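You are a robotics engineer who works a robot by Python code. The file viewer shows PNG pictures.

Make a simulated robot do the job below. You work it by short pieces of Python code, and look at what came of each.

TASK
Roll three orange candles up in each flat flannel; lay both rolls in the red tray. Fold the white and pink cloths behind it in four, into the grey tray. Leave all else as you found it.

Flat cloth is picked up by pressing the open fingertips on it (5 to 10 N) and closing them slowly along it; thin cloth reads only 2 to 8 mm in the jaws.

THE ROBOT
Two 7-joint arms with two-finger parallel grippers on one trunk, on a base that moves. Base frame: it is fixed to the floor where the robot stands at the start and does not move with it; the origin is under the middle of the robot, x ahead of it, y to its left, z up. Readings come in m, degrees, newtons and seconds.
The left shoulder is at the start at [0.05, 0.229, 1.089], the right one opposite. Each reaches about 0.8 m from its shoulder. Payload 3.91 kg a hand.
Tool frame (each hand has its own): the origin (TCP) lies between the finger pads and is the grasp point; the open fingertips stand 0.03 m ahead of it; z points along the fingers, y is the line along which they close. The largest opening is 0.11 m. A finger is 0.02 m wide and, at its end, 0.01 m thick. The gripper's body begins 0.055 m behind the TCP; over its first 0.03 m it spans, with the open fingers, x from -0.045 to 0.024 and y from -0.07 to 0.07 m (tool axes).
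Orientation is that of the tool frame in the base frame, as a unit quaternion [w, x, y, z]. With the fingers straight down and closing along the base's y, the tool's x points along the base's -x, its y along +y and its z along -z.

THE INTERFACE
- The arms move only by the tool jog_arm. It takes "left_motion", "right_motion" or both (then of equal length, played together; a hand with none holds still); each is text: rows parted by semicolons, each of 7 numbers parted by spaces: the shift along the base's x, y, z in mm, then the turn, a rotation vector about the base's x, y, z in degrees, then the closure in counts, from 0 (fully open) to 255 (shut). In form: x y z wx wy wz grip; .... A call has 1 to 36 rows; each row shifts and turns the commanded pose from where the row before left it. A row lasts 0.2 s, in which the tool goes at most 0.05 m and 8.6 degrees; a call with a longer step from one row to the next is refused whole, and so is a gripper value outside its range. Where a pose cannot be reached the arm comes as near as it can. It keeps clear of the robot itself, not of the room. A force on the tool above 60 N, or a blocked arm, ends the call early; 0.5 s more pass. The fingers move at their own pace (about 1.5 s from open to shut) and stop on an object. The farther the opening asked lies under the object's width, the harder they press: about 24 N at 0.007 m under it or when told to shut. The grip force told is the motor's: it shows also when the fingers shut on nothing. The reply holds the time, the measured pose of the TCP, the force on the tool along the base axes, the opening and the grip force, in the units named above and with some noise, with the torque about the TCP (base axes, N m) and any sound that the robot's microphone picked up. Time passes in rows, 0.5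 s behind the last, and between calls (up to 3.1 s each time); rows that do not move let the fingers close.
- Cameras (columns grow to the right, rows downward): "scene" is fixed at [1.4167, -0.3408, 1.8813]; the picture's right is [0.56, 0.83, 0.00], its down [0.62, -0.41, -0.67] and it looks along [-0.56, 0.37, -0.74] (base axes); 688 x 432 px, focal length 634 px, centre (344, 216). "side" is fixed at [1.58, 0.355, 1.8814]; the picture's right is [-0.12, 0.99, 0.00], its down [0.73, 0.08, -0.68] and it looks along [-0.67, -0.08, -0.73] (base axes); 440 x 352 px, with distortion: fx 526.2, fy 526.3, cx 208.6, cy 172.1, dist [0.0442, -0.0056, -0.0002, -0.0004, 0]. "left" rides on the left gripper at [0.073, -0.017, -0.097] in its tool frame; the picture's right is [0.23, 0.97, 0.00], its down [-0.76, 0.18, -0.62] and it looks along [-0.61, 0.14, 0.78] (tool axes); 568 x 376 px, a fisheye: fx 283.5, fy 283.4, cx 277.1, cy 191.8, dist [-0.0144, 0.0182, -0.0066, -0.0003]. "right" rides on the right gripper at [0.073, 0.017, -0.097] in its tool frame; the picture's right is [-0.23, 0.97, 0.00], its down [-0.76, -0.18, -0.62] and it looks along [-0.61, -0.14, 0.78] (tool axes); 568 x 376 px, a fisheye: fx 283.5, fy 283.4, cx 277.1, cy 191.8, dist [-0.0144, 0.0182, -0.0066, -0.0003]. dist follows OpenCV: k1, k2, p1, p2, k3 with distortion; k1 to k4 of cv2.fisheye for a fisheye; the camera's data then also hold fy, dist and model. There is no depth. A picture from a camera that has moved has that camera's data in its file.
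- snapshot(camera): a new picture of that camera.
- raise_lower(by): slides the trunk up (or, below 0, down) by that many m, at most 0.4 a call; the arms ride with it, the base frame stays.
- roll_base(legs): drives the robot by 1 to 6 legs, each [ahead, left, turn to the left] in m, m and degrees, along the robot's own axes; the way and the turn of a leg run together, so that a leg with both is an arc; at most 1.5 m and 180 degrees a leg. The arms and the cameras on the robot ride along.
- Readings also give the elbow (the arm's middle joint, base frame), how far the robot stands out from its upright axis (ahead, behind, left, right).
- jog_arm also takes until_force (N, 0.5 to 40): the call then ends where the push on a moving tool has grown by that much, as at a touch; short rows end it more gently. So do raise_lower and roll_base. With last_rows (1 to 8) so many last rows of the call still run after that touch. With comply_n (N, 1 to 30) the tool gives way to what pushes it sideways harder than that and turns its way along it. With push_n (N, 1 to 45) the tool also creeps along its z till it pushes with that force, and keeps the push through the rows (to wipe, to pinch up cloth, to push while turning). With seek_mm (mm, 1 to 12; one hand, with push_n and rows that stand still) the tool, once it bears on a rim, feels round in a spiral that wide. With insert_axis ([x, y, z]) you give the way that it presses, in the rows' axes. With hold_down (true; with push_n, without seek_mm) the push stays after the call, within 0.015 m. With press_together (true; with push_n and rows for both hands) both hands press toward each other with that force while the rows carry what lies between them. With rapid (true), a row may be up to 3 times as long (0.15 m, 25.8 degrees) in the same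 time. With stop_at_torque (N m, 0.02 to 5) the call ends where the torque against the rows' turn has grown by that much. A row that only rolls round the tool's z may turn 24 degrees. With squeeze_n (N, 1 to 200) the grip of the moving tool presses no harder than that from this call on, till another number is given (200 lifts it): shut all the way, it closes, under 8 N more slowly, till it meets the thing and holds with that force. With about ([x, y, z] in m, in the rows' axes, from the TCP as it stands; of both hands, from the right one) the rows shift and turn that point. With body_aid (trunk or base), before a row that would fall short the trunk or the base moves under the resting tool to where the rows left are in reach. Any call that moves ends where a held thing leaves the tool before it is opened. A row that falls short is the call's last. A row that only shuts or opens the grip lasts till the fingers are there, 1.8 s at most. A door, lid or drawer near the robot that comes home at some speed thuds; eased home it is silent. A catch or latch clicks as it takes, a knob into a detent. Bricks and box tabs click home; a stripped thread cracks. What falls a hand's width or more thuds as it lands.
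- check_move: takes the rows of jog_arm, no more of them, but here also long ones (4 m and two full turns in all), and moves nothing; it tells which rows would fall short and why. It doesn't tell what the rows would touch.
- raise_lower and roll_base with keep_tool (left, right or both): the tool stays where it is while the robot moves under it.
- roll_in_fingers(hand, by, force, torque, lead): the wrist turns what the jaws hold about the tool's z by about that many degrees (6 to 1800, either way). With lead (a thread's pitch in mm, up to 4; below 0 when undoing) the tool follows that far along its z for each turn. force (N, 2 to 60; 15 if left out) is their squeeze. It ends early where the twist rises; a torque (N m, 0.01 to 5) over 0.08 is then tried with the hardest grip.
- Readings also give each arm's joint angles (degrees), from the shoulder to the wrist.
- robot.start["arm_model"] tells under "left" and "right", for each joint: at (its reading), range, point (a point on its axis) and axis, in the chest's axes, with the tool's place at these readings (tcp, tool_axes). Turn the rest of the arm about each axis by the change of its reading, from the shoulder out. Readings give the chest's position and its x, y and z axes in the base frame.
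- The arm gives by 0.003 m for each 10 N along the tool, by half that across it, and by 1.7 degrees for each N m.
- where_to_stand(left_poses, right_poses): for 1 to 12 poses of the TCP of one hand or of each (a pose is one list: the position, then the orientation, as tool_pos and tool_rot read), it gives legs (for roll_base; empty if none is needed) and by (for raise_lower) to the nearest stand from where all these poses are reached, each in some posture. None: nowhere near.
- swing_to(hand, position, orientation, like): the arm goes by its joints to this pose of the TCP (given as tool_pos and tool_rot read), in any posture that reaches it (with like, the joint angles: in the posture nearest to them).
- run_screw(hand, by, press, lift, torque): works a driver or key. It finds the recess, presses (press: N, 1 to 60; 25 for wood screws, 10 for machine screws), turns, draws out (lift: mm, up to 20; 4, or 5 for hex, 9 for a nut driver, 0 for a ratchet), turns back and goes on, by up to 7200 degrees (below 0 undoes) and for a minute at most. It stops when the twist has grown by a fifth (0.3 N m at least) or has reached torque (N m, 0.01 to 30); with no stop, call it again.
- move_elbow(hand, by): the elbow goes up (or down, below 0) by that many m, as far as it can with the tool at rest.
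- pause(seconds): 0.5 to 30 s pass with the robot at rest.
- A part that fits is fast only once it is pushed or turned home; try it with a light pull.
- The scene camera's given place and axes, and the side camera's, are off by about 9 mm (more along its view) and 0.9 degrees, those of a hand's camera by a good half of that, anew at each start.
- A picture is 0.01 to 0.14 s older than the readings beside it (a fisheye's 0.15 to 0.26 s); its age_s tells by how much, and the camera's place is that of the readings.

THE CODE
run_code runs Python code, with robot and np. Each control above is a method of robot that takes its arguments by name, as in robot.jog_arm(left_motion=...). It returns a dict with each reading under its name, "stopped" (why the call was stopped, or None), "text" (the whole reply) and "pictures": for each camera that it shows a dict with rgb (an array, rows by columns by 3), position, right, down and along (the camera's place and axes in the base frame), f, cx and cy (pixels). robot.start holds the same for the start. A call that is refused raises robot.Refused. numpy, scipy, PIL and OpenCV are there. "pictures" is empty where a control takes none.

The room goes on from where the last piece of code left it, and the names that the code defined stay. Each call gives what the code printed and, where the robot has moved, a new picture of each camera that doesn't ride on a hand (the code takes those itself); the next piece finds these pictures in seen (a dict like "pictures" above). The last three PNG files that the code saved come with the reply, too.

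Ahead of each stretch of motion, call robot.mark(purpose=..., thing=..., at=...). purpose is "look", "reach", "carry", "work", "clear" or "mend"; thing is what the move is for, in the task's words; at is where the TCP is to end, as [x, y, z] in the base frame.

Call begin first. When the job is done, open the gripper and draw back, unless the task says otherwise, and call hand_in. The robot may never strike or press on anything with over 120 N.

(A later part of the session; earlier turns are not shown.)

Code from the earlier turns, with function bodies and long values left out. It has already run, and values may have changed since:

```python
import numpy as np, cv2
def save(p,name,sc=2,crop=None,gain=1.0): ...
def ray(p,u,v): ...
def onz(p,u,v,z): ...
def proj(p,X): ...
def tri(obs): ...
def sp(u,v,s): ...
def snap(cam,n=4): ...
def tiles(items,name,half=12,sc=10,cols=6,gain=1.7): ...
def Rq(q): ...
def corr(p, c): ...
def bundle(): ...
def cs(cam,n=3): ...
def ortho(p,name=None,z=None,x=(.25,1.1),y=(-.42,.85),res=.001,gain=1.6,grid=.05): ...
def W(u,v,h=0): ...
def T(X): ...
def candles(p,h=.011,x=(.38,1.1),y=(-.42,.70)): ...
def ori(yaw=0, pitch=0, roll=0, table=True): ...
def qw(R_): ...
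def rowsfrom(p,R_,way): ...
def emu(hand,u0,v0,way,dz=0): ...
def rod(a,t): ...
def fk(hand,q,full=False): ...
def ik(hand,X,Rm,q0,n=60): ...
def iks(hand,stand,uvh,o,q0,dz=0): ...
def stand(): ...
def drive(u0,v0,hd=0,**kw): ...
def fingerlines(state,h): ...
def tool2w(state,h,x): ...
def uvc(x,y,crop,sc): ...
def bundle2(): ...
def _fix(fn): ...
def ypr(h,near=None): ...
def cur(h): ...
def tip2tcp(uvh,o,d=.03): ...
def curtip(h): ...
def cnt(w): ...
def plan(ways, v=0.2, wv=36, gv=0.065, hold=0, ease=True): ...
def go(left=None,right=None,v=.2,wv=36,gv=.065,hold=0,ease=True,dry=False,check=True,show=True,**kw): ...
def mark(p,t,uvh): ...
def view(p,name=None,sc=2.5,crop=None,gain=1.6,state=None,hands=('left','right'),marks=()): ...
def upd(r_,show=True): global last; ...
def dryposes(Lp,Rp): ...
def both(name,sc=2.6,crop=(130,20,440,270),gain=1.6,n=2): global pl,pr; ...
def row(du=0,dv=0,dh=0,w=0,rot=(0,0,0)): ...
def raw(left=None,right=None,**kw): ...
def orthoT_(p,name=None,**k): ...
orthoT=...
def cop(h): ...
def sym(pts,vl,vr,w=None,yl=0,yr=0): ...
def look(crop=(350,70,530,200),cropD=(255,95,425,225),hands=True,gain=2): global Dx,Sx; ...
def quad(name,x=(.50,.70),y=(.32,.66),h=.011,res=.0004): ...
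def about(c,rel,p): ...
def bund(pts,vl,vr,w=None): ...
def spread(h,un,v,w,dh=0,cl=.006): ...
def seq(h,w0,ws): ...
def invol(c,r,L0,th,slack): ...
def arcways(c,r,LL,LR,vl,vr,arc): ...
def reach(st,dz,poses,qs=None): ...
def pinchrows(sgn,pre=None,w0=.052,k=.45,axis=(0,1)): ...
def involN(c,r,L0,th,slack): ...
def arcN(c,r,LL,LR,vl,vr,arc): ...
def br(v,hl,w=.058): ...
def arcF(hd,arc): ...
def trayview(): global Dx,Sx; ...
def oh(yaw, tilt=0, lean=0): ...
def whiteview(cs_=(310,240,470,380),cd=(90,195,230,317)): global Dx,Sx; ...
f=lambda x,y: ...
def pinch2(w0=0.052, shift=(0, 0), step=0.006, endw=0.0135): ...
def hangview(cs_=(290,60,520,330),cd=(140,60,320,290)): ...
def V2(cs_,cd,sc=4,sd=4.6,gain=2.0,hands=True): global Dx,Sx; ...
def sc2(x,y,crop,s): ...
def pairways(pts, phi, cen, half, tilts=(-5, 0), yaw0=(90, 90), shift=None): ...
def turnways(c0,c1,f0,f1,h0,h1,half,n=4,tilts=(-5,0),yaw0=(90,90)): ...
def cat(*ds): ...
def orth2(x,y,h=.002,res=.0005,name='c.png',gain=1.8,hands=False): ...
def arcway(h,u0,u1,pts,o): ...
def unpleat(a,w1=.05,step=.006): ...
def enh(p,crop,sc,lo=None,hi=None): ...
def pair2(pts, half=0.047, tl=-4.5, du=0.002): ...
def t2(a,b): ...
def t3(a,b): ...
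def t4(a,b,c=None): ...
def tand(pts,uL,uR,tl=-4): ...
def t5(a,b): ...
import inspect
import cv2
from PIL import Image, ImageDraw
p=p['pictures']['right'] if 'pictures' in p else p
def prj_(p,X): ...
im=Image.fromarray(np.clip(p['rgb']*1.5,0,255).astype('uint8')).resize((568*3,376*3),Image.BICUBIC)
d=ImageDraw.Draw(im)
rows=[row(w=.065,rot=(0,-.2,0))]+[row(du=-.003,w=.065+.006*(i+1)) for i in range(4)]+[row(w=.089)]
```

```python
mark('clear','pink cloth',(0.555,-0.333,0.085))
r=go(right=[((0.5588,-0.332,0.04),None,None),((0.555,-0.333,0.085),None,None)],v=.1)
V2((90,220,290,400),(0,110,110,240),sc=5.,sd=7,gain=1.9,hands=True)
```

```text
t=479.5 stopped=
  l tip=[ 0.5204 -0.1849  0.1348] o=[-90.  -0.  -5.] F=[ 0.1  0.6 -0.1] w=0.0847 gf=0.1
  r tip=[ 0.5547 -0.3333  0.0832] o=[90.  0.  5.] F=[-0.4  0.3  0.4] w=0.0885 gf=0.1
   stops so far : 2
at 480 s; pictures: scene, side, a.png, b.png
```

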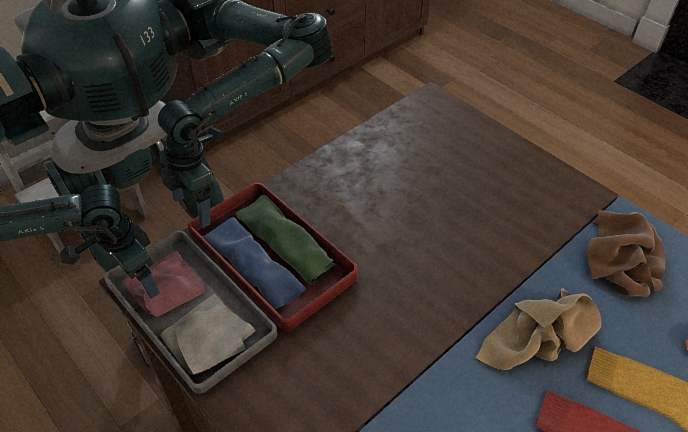

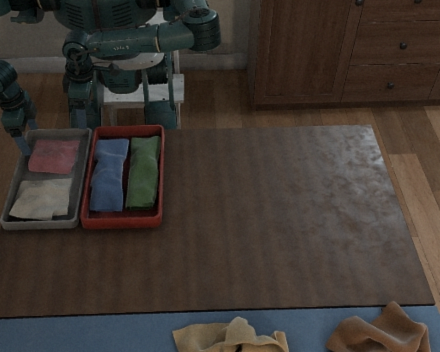

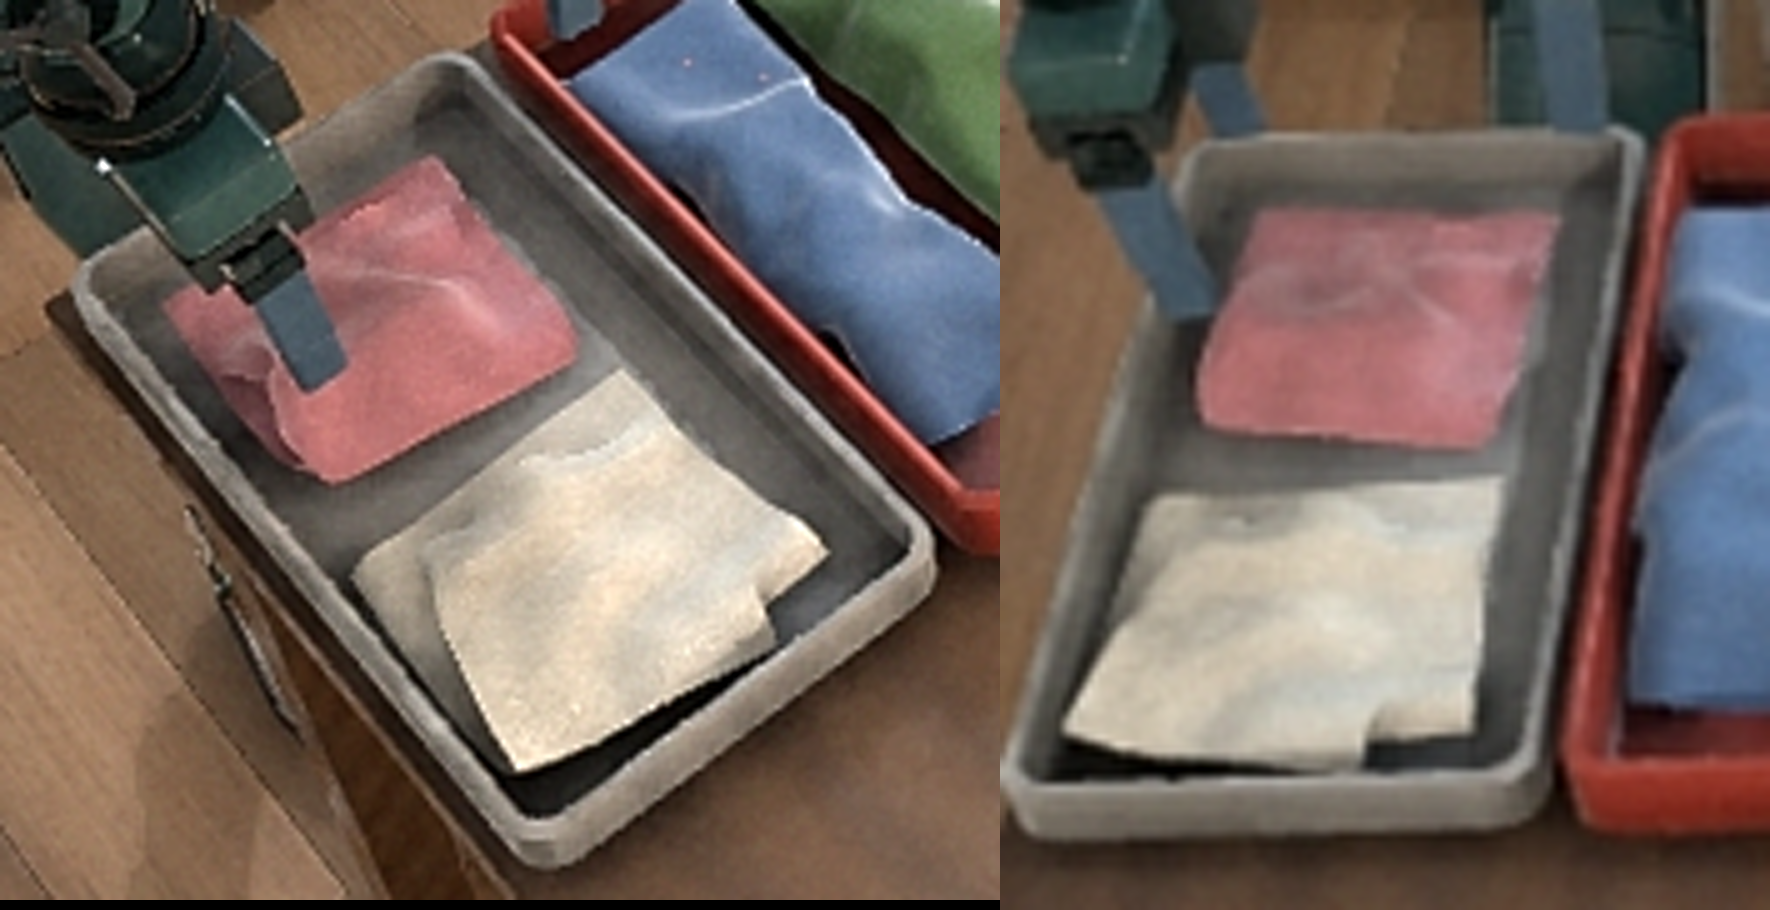

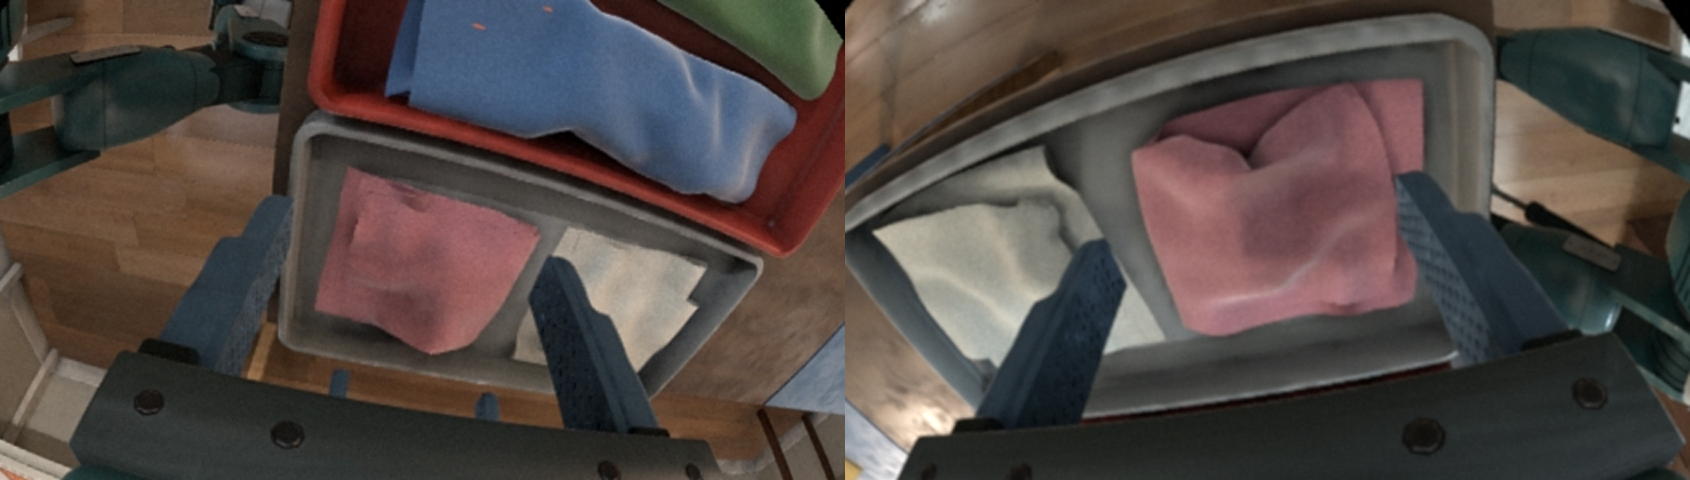

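```python
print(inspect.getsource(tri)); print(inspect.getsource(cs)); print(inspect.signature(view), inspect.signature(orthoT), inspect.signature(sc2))
PR=cs('right',4); PL=cs('left',4); PS=cs('scene',8); PD=cs('side',8)
def crop_(p,box,s,g=1.7):
    im=Image.fromarray(np.clip(np.asarray(p['rgb'],float)*g,0,255).astype('uint8')).crop(box)
    return im.resize((im.width*s,im.height*s),Image.BICUBIC)
a=crop_(PR,(170,40,420,280),4); b=crop_(PL,(190,110,380,300),5)
o=Image.new('RGB',(a.width+b.width,960)); o.paste(a,(0,0)); o.paste(b,(a.width,0)); o.save('a.png')
a=crop_(PS,(115,240,215,330),10,2.0); b=crop_(PD,(20,130,90,185),12,2.0)
o=Image.new('RGB',(a.width+b.width,900)); o.paste(a,(0,0)); o.paste(b,(a.width,0)); o.save('b.png')
```

```text
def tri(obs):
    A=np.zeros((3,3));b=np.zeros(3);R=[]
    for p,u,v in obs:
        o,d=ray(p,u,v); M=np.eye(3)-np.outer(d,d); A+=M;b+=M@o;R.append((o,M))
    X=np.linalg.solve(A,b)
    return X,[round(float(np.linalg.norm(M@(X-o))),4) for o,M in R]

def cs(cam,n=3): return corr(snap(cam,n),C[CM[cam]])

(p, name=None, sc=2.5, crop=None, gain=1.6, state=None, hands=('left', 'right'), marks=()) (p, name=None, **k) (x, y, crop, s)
at 480 s; pictures: a.png, b.png
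```

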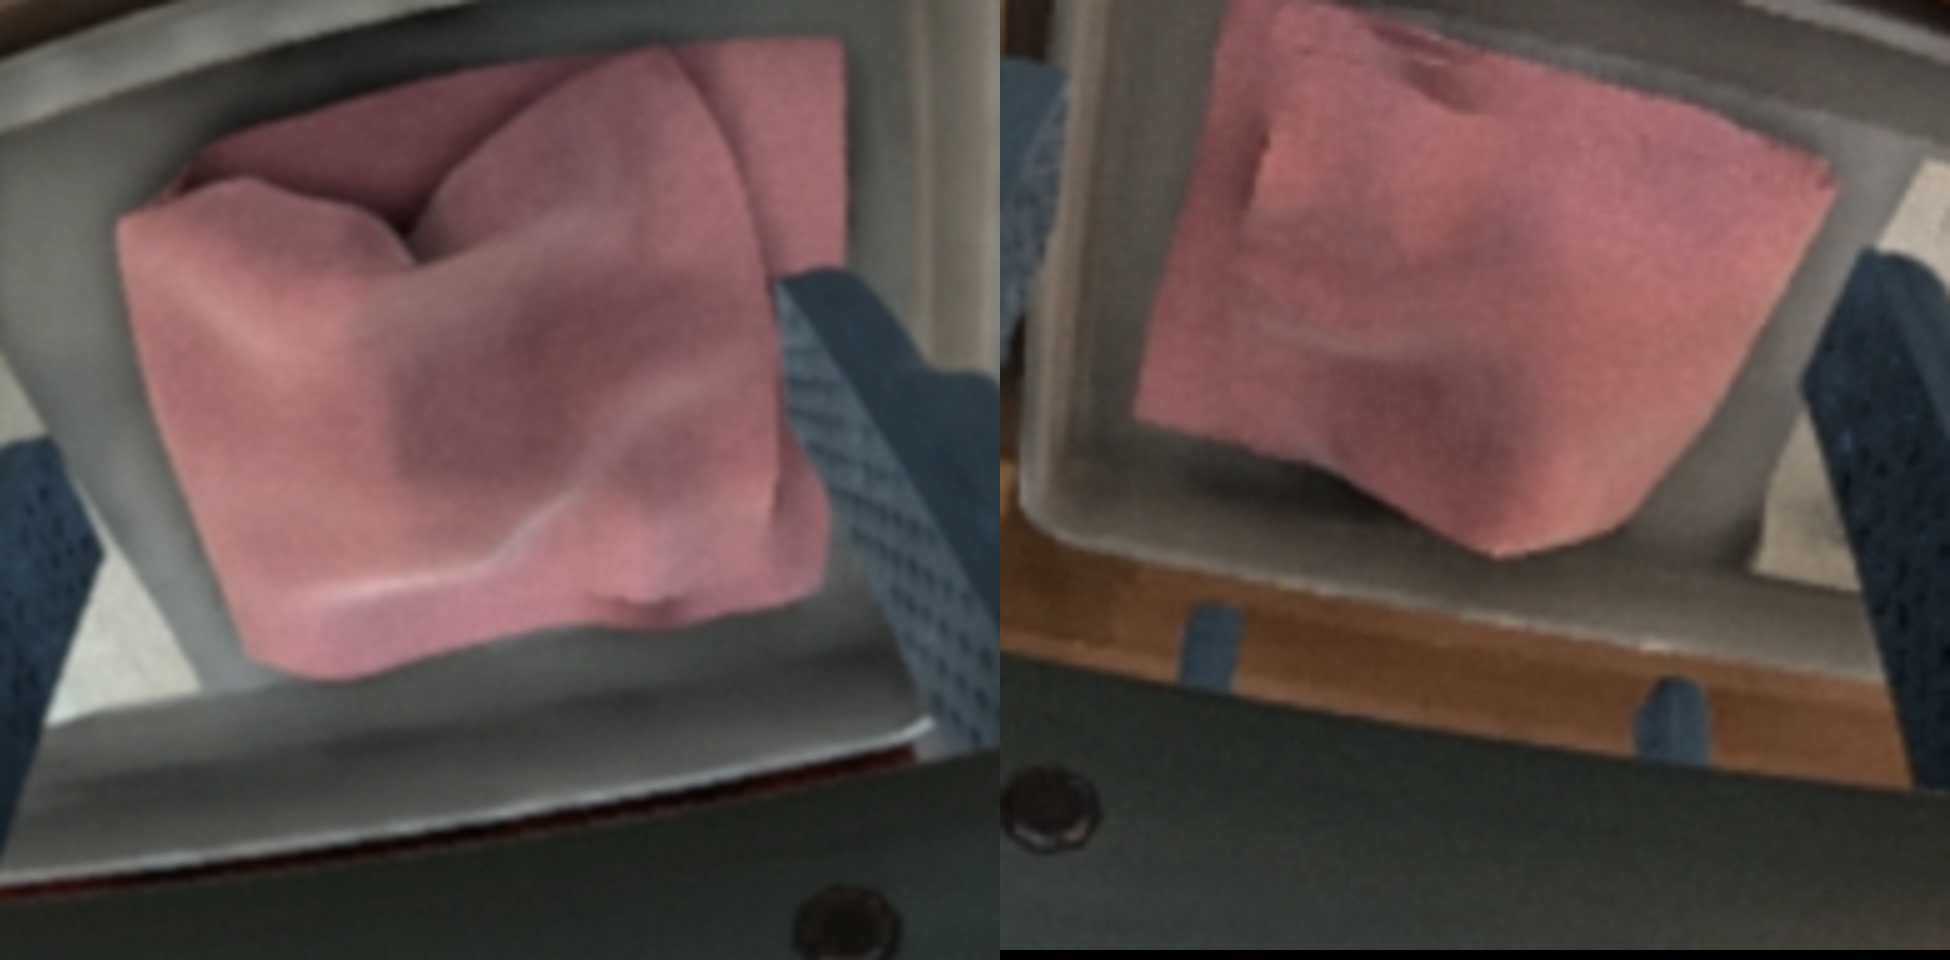

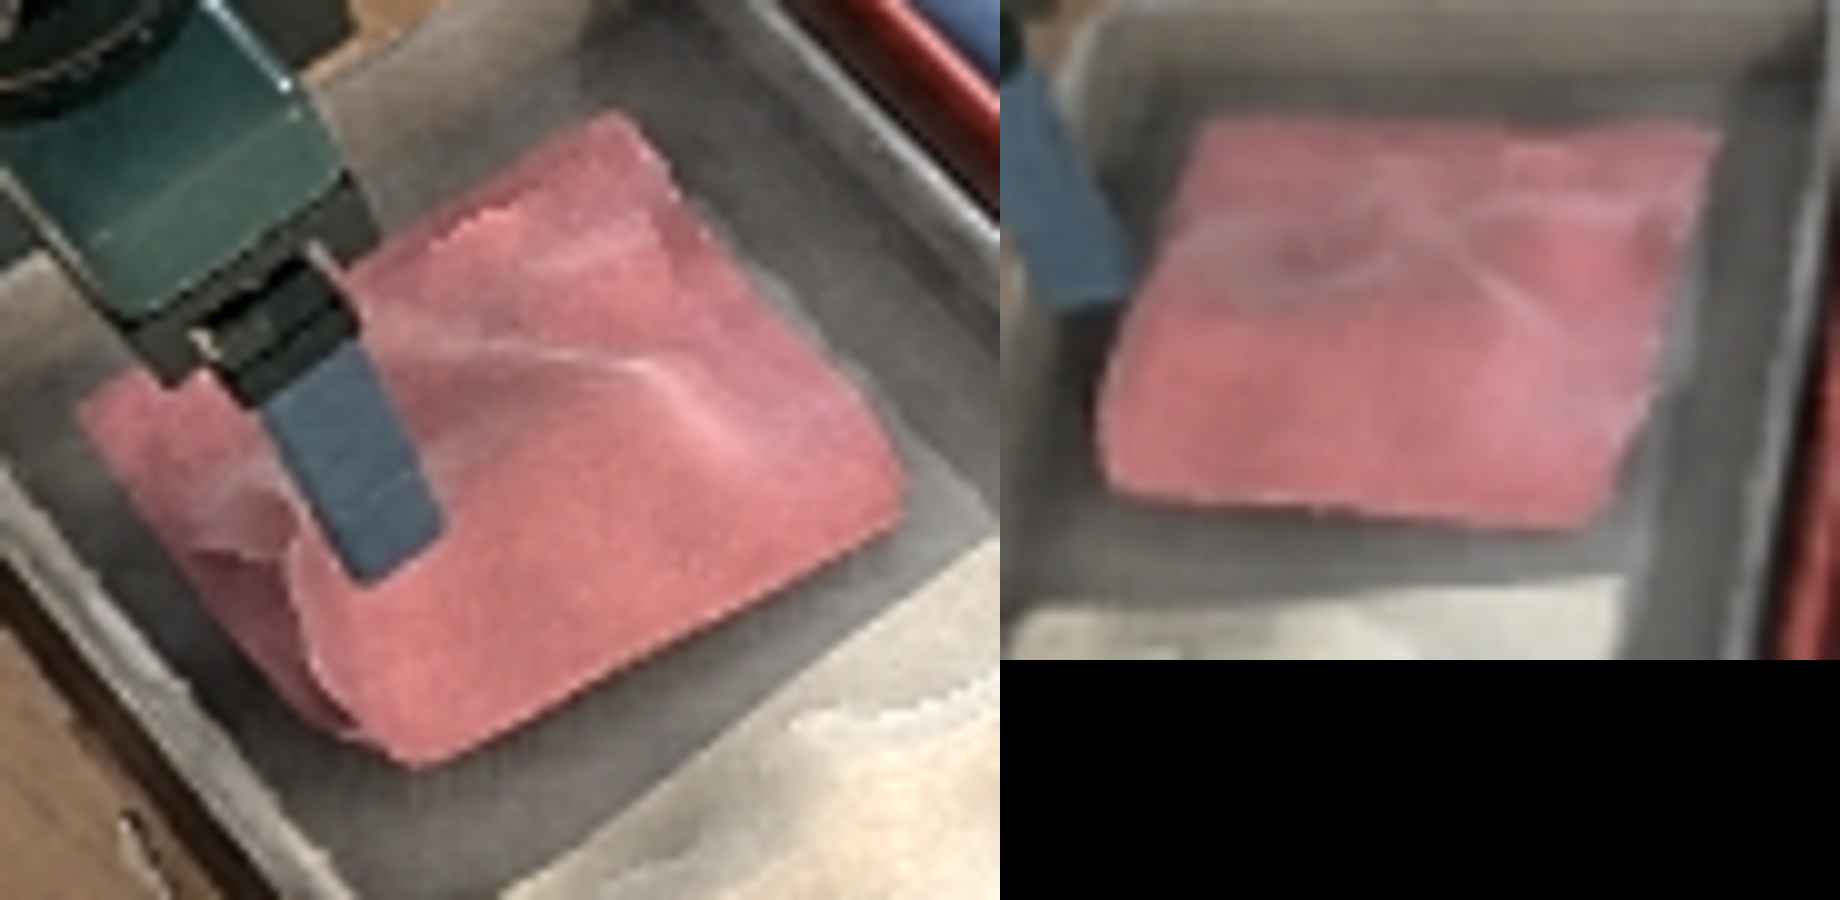

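```python
R_=lambda x,y:(PR,170+x/4-.5,40+y/4-.5); L_=lambda x,y:(PL,190+x/5-.5,110+y/5-.5); S_=lambda x,y:(PS,115+x/10-.5,240+y/10-.5); D_=lambda x,y:(PD,20+x/12-.5,130+y/12-.5)
for n,o in dict(peak=[R_(238,180),L_(500,558),S_(305,650)],kink=[R_(415,265),S_(288,545)],lowNR=[R_(838,42),L_(135,415),S_(75,405),D_(200,120)],farR=[R_(120,220),L_(620,525),S_(415,770)],
                nearL=[R_(822,590),S_(615,112),D_(720,125)],farL=[R_(248,660),L_(838,185),S_(905,515),D_(590,528)],ridge=[R_(490,565),S_(650,365)],ridge2=[R_(490,565),D_(500,295)],ridge3=[R_(645,410),S_(440,335)]).items():
    X,e=tri(o); print(n,np.round(T(X),4),e)
```

```text
peak [ 0.5749 -0.352   0.0293] [0.0041, 0.0034, 0.0023]
kink [ 0.5559 -0.3397  0.0406] [0.0066, 0.0066]
lowNR [ 0.4768 -0.3513  0.0086] [0.0049, 0.0035, 0.0039, 0.0037]
farR [ 0.603  -0.3469  0.015 ] [0.0036, 0.001, 0.0034]
nearL [ 0.487  -0.2278  0.015 ] [0.0038, 0.0031, 0.002]
farL [ 0.6162 -0.239   0.0124] [0.0049, 0.0018, 0.004, 0.0024]
ridge [ 0.5574 -0.2627  0.027 ] [0.0029, 0.0029]
ridge2 [ 0.5576 -0.264   0.0293] [0.0026, 0.0026]
ridge3 [ 0.5229 -0.2914  0.0274] [0.0021, 0.0021]
at 480 s; pictures: none, as the robot has not moved
```

```python
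mark('clear','grey tray',(0.50,-0.36,0.21))
r=go(right=[((0.54,-0.34,0.15),None,0.11),((0.50,-0.36,0.21),None,0.11)],
     left=[((0.513,-0.16,0.175),None,0.11),((0.50,-0.12,0.21),None,0.11)],v=.16)
robot.pause(seconds=1.5)
V2((90,160,380,410),(0,105,190,245),sc=3.6,sd=5,gain=1.9,hands=True)
```

```text
t=481.2 stopped=
  l tip=[ 0.5003 -0.1206  0.2101] o=[-90.  -0.  -5.] F=[ 0.1  0.3 -0.2] w=0.1098 gf=0.0
  r tip=[ 0.4997 -0.3597  0.2099] o=[90.  1.  5.] F=[-0.1  0.1  0.5] w=0.1098 gf=0.3
   stops so far : 2
at 483 s; pictures: scene, side, a.png, b.png
```

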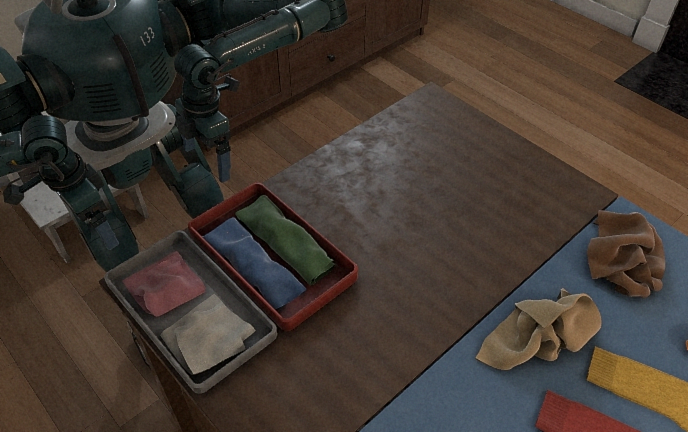

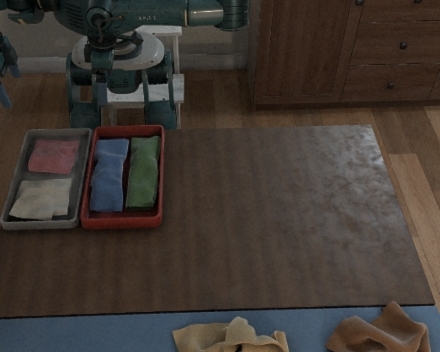

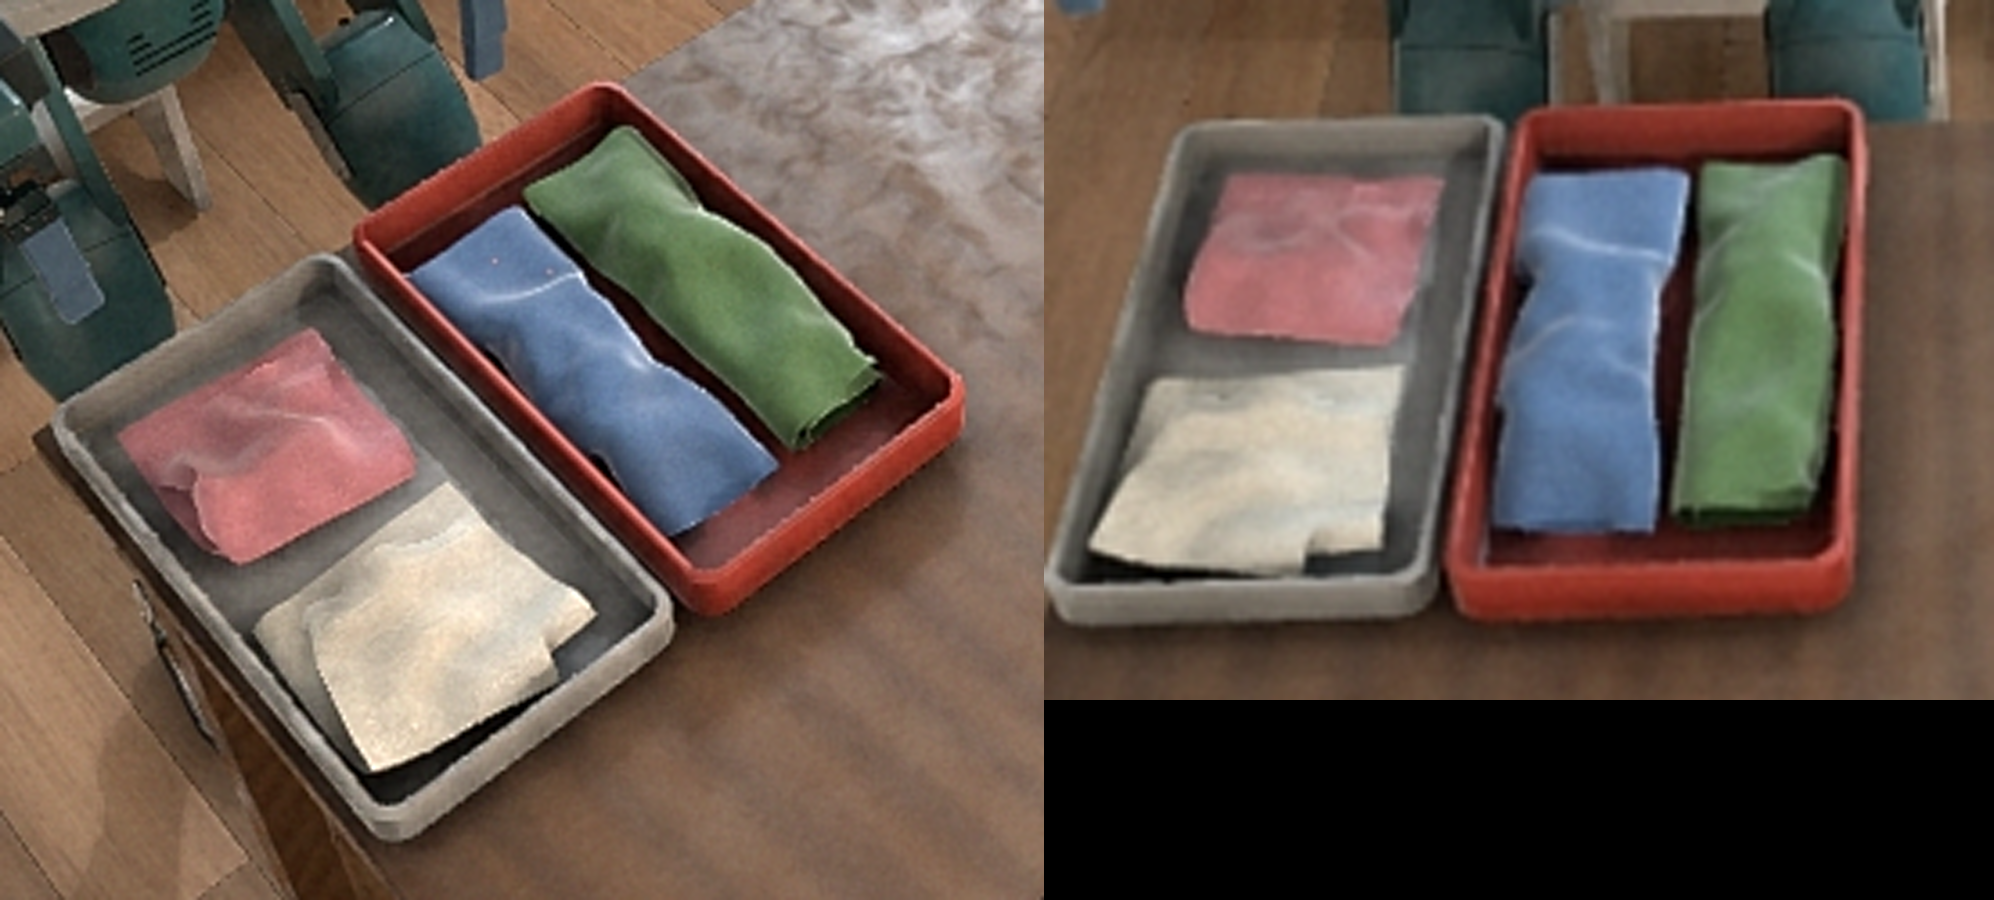

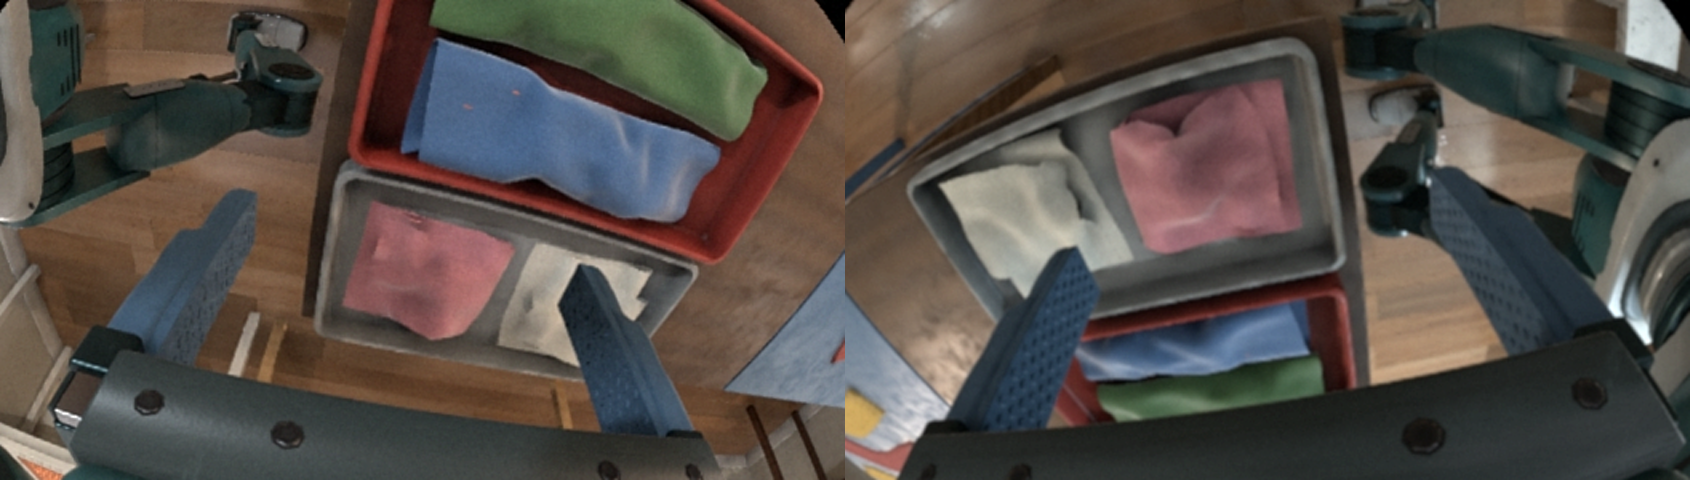

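```python
def g_(p,g=1.7): return Image.fromarray(np.clip(np.asarray(p['rgb'],float)*g,0,255).astype('uint8'))
s0=robot.start['pictures']; 
o=Image.new('RGB',(688+440,864))
o.paste(g_(s0['scene']),(0,0)); o.paste(g_(s0['side']),(688,0)); o.paste(g_(seen['scene']),(0,432)); o.paste(g_(seen['side']),(688,432))
o.resize((int(1128*1.6),int(864*1.6)),Image.BICUBIC).save('c.png')
```

```text
at 483 s; pictures: c.png
```

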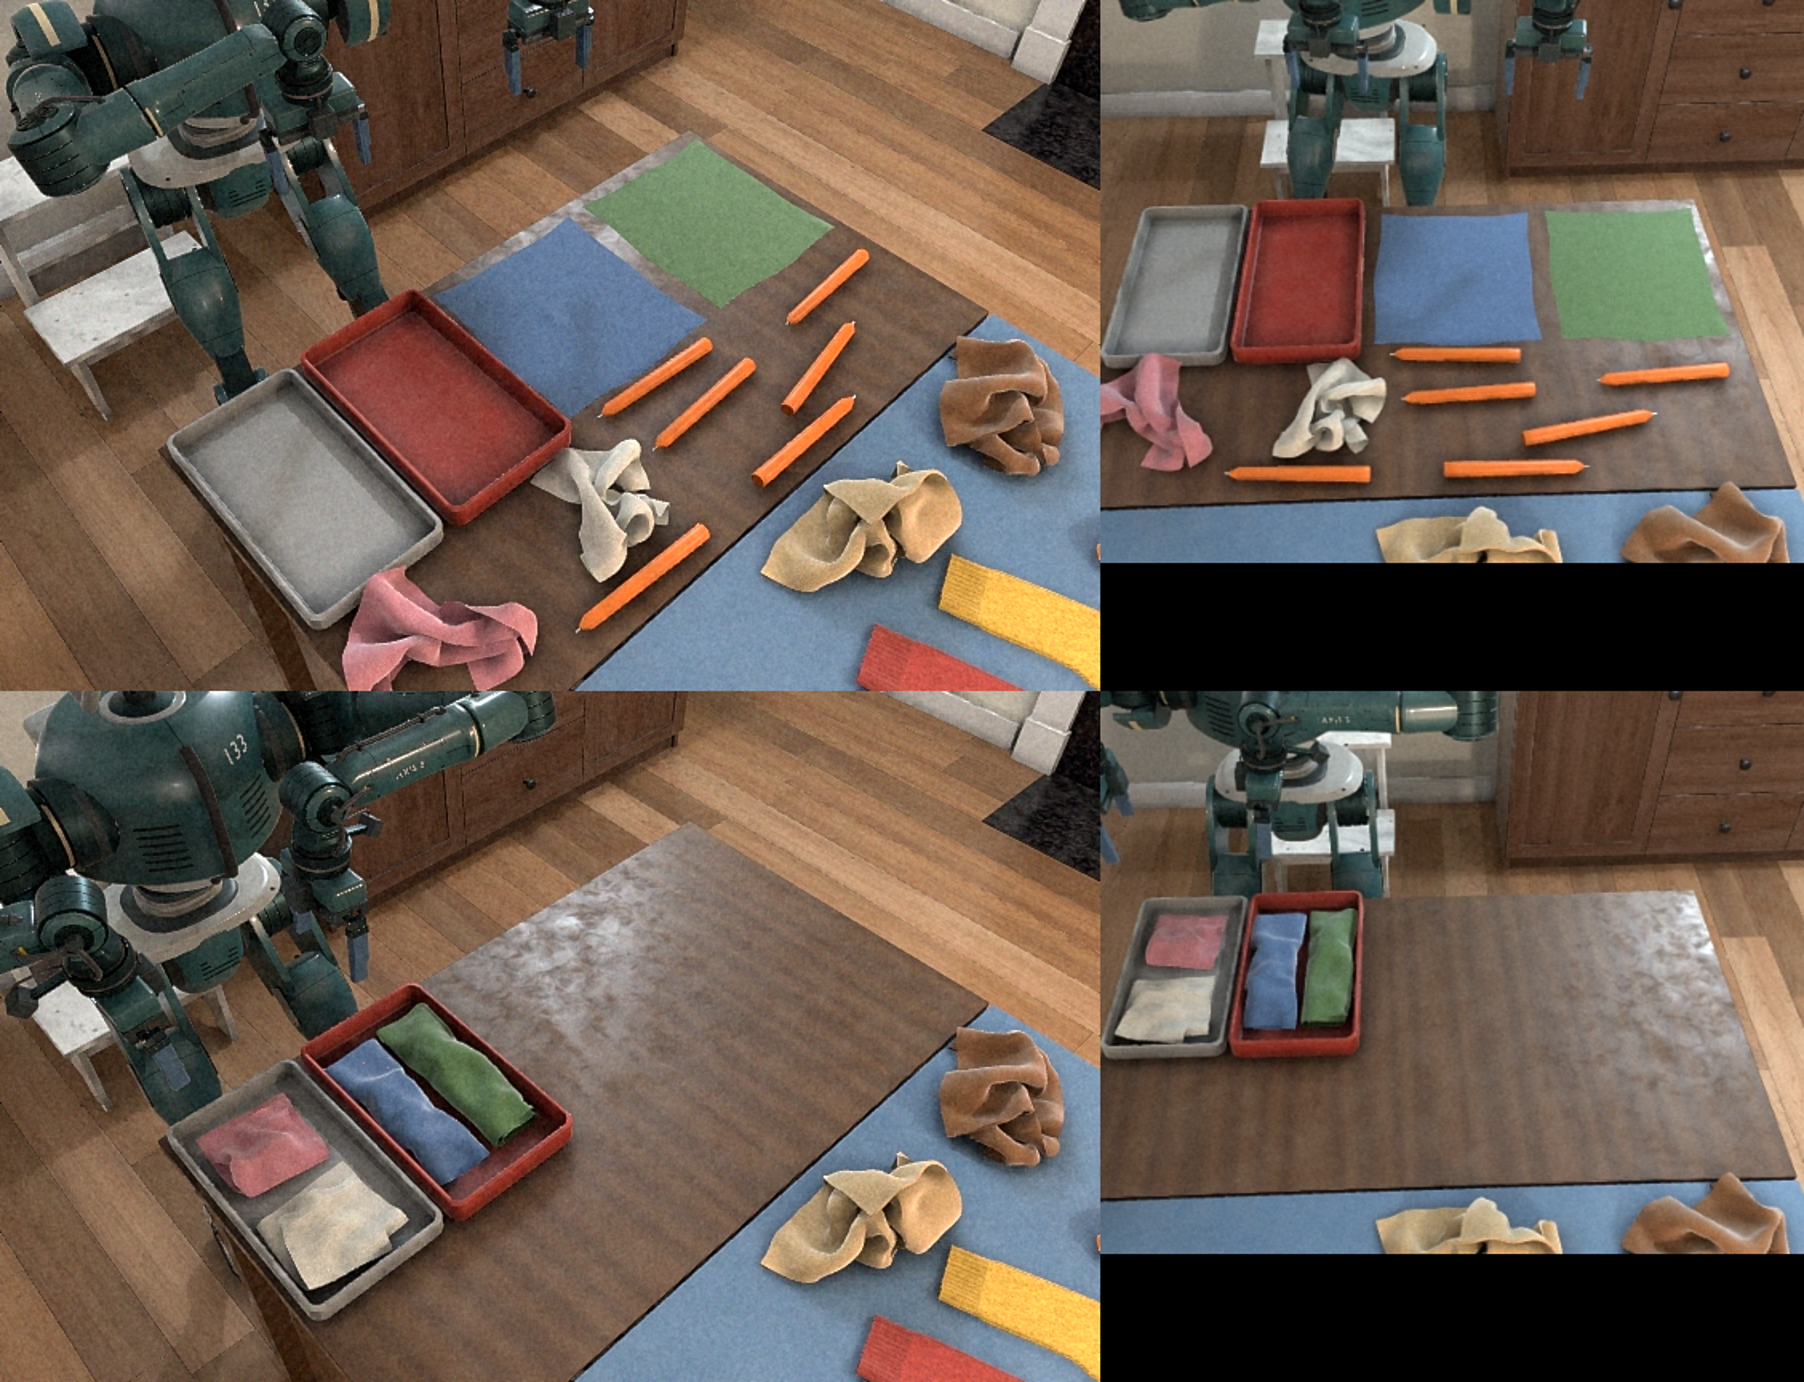

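Request:
hand_in()

```text
Handed in.
```

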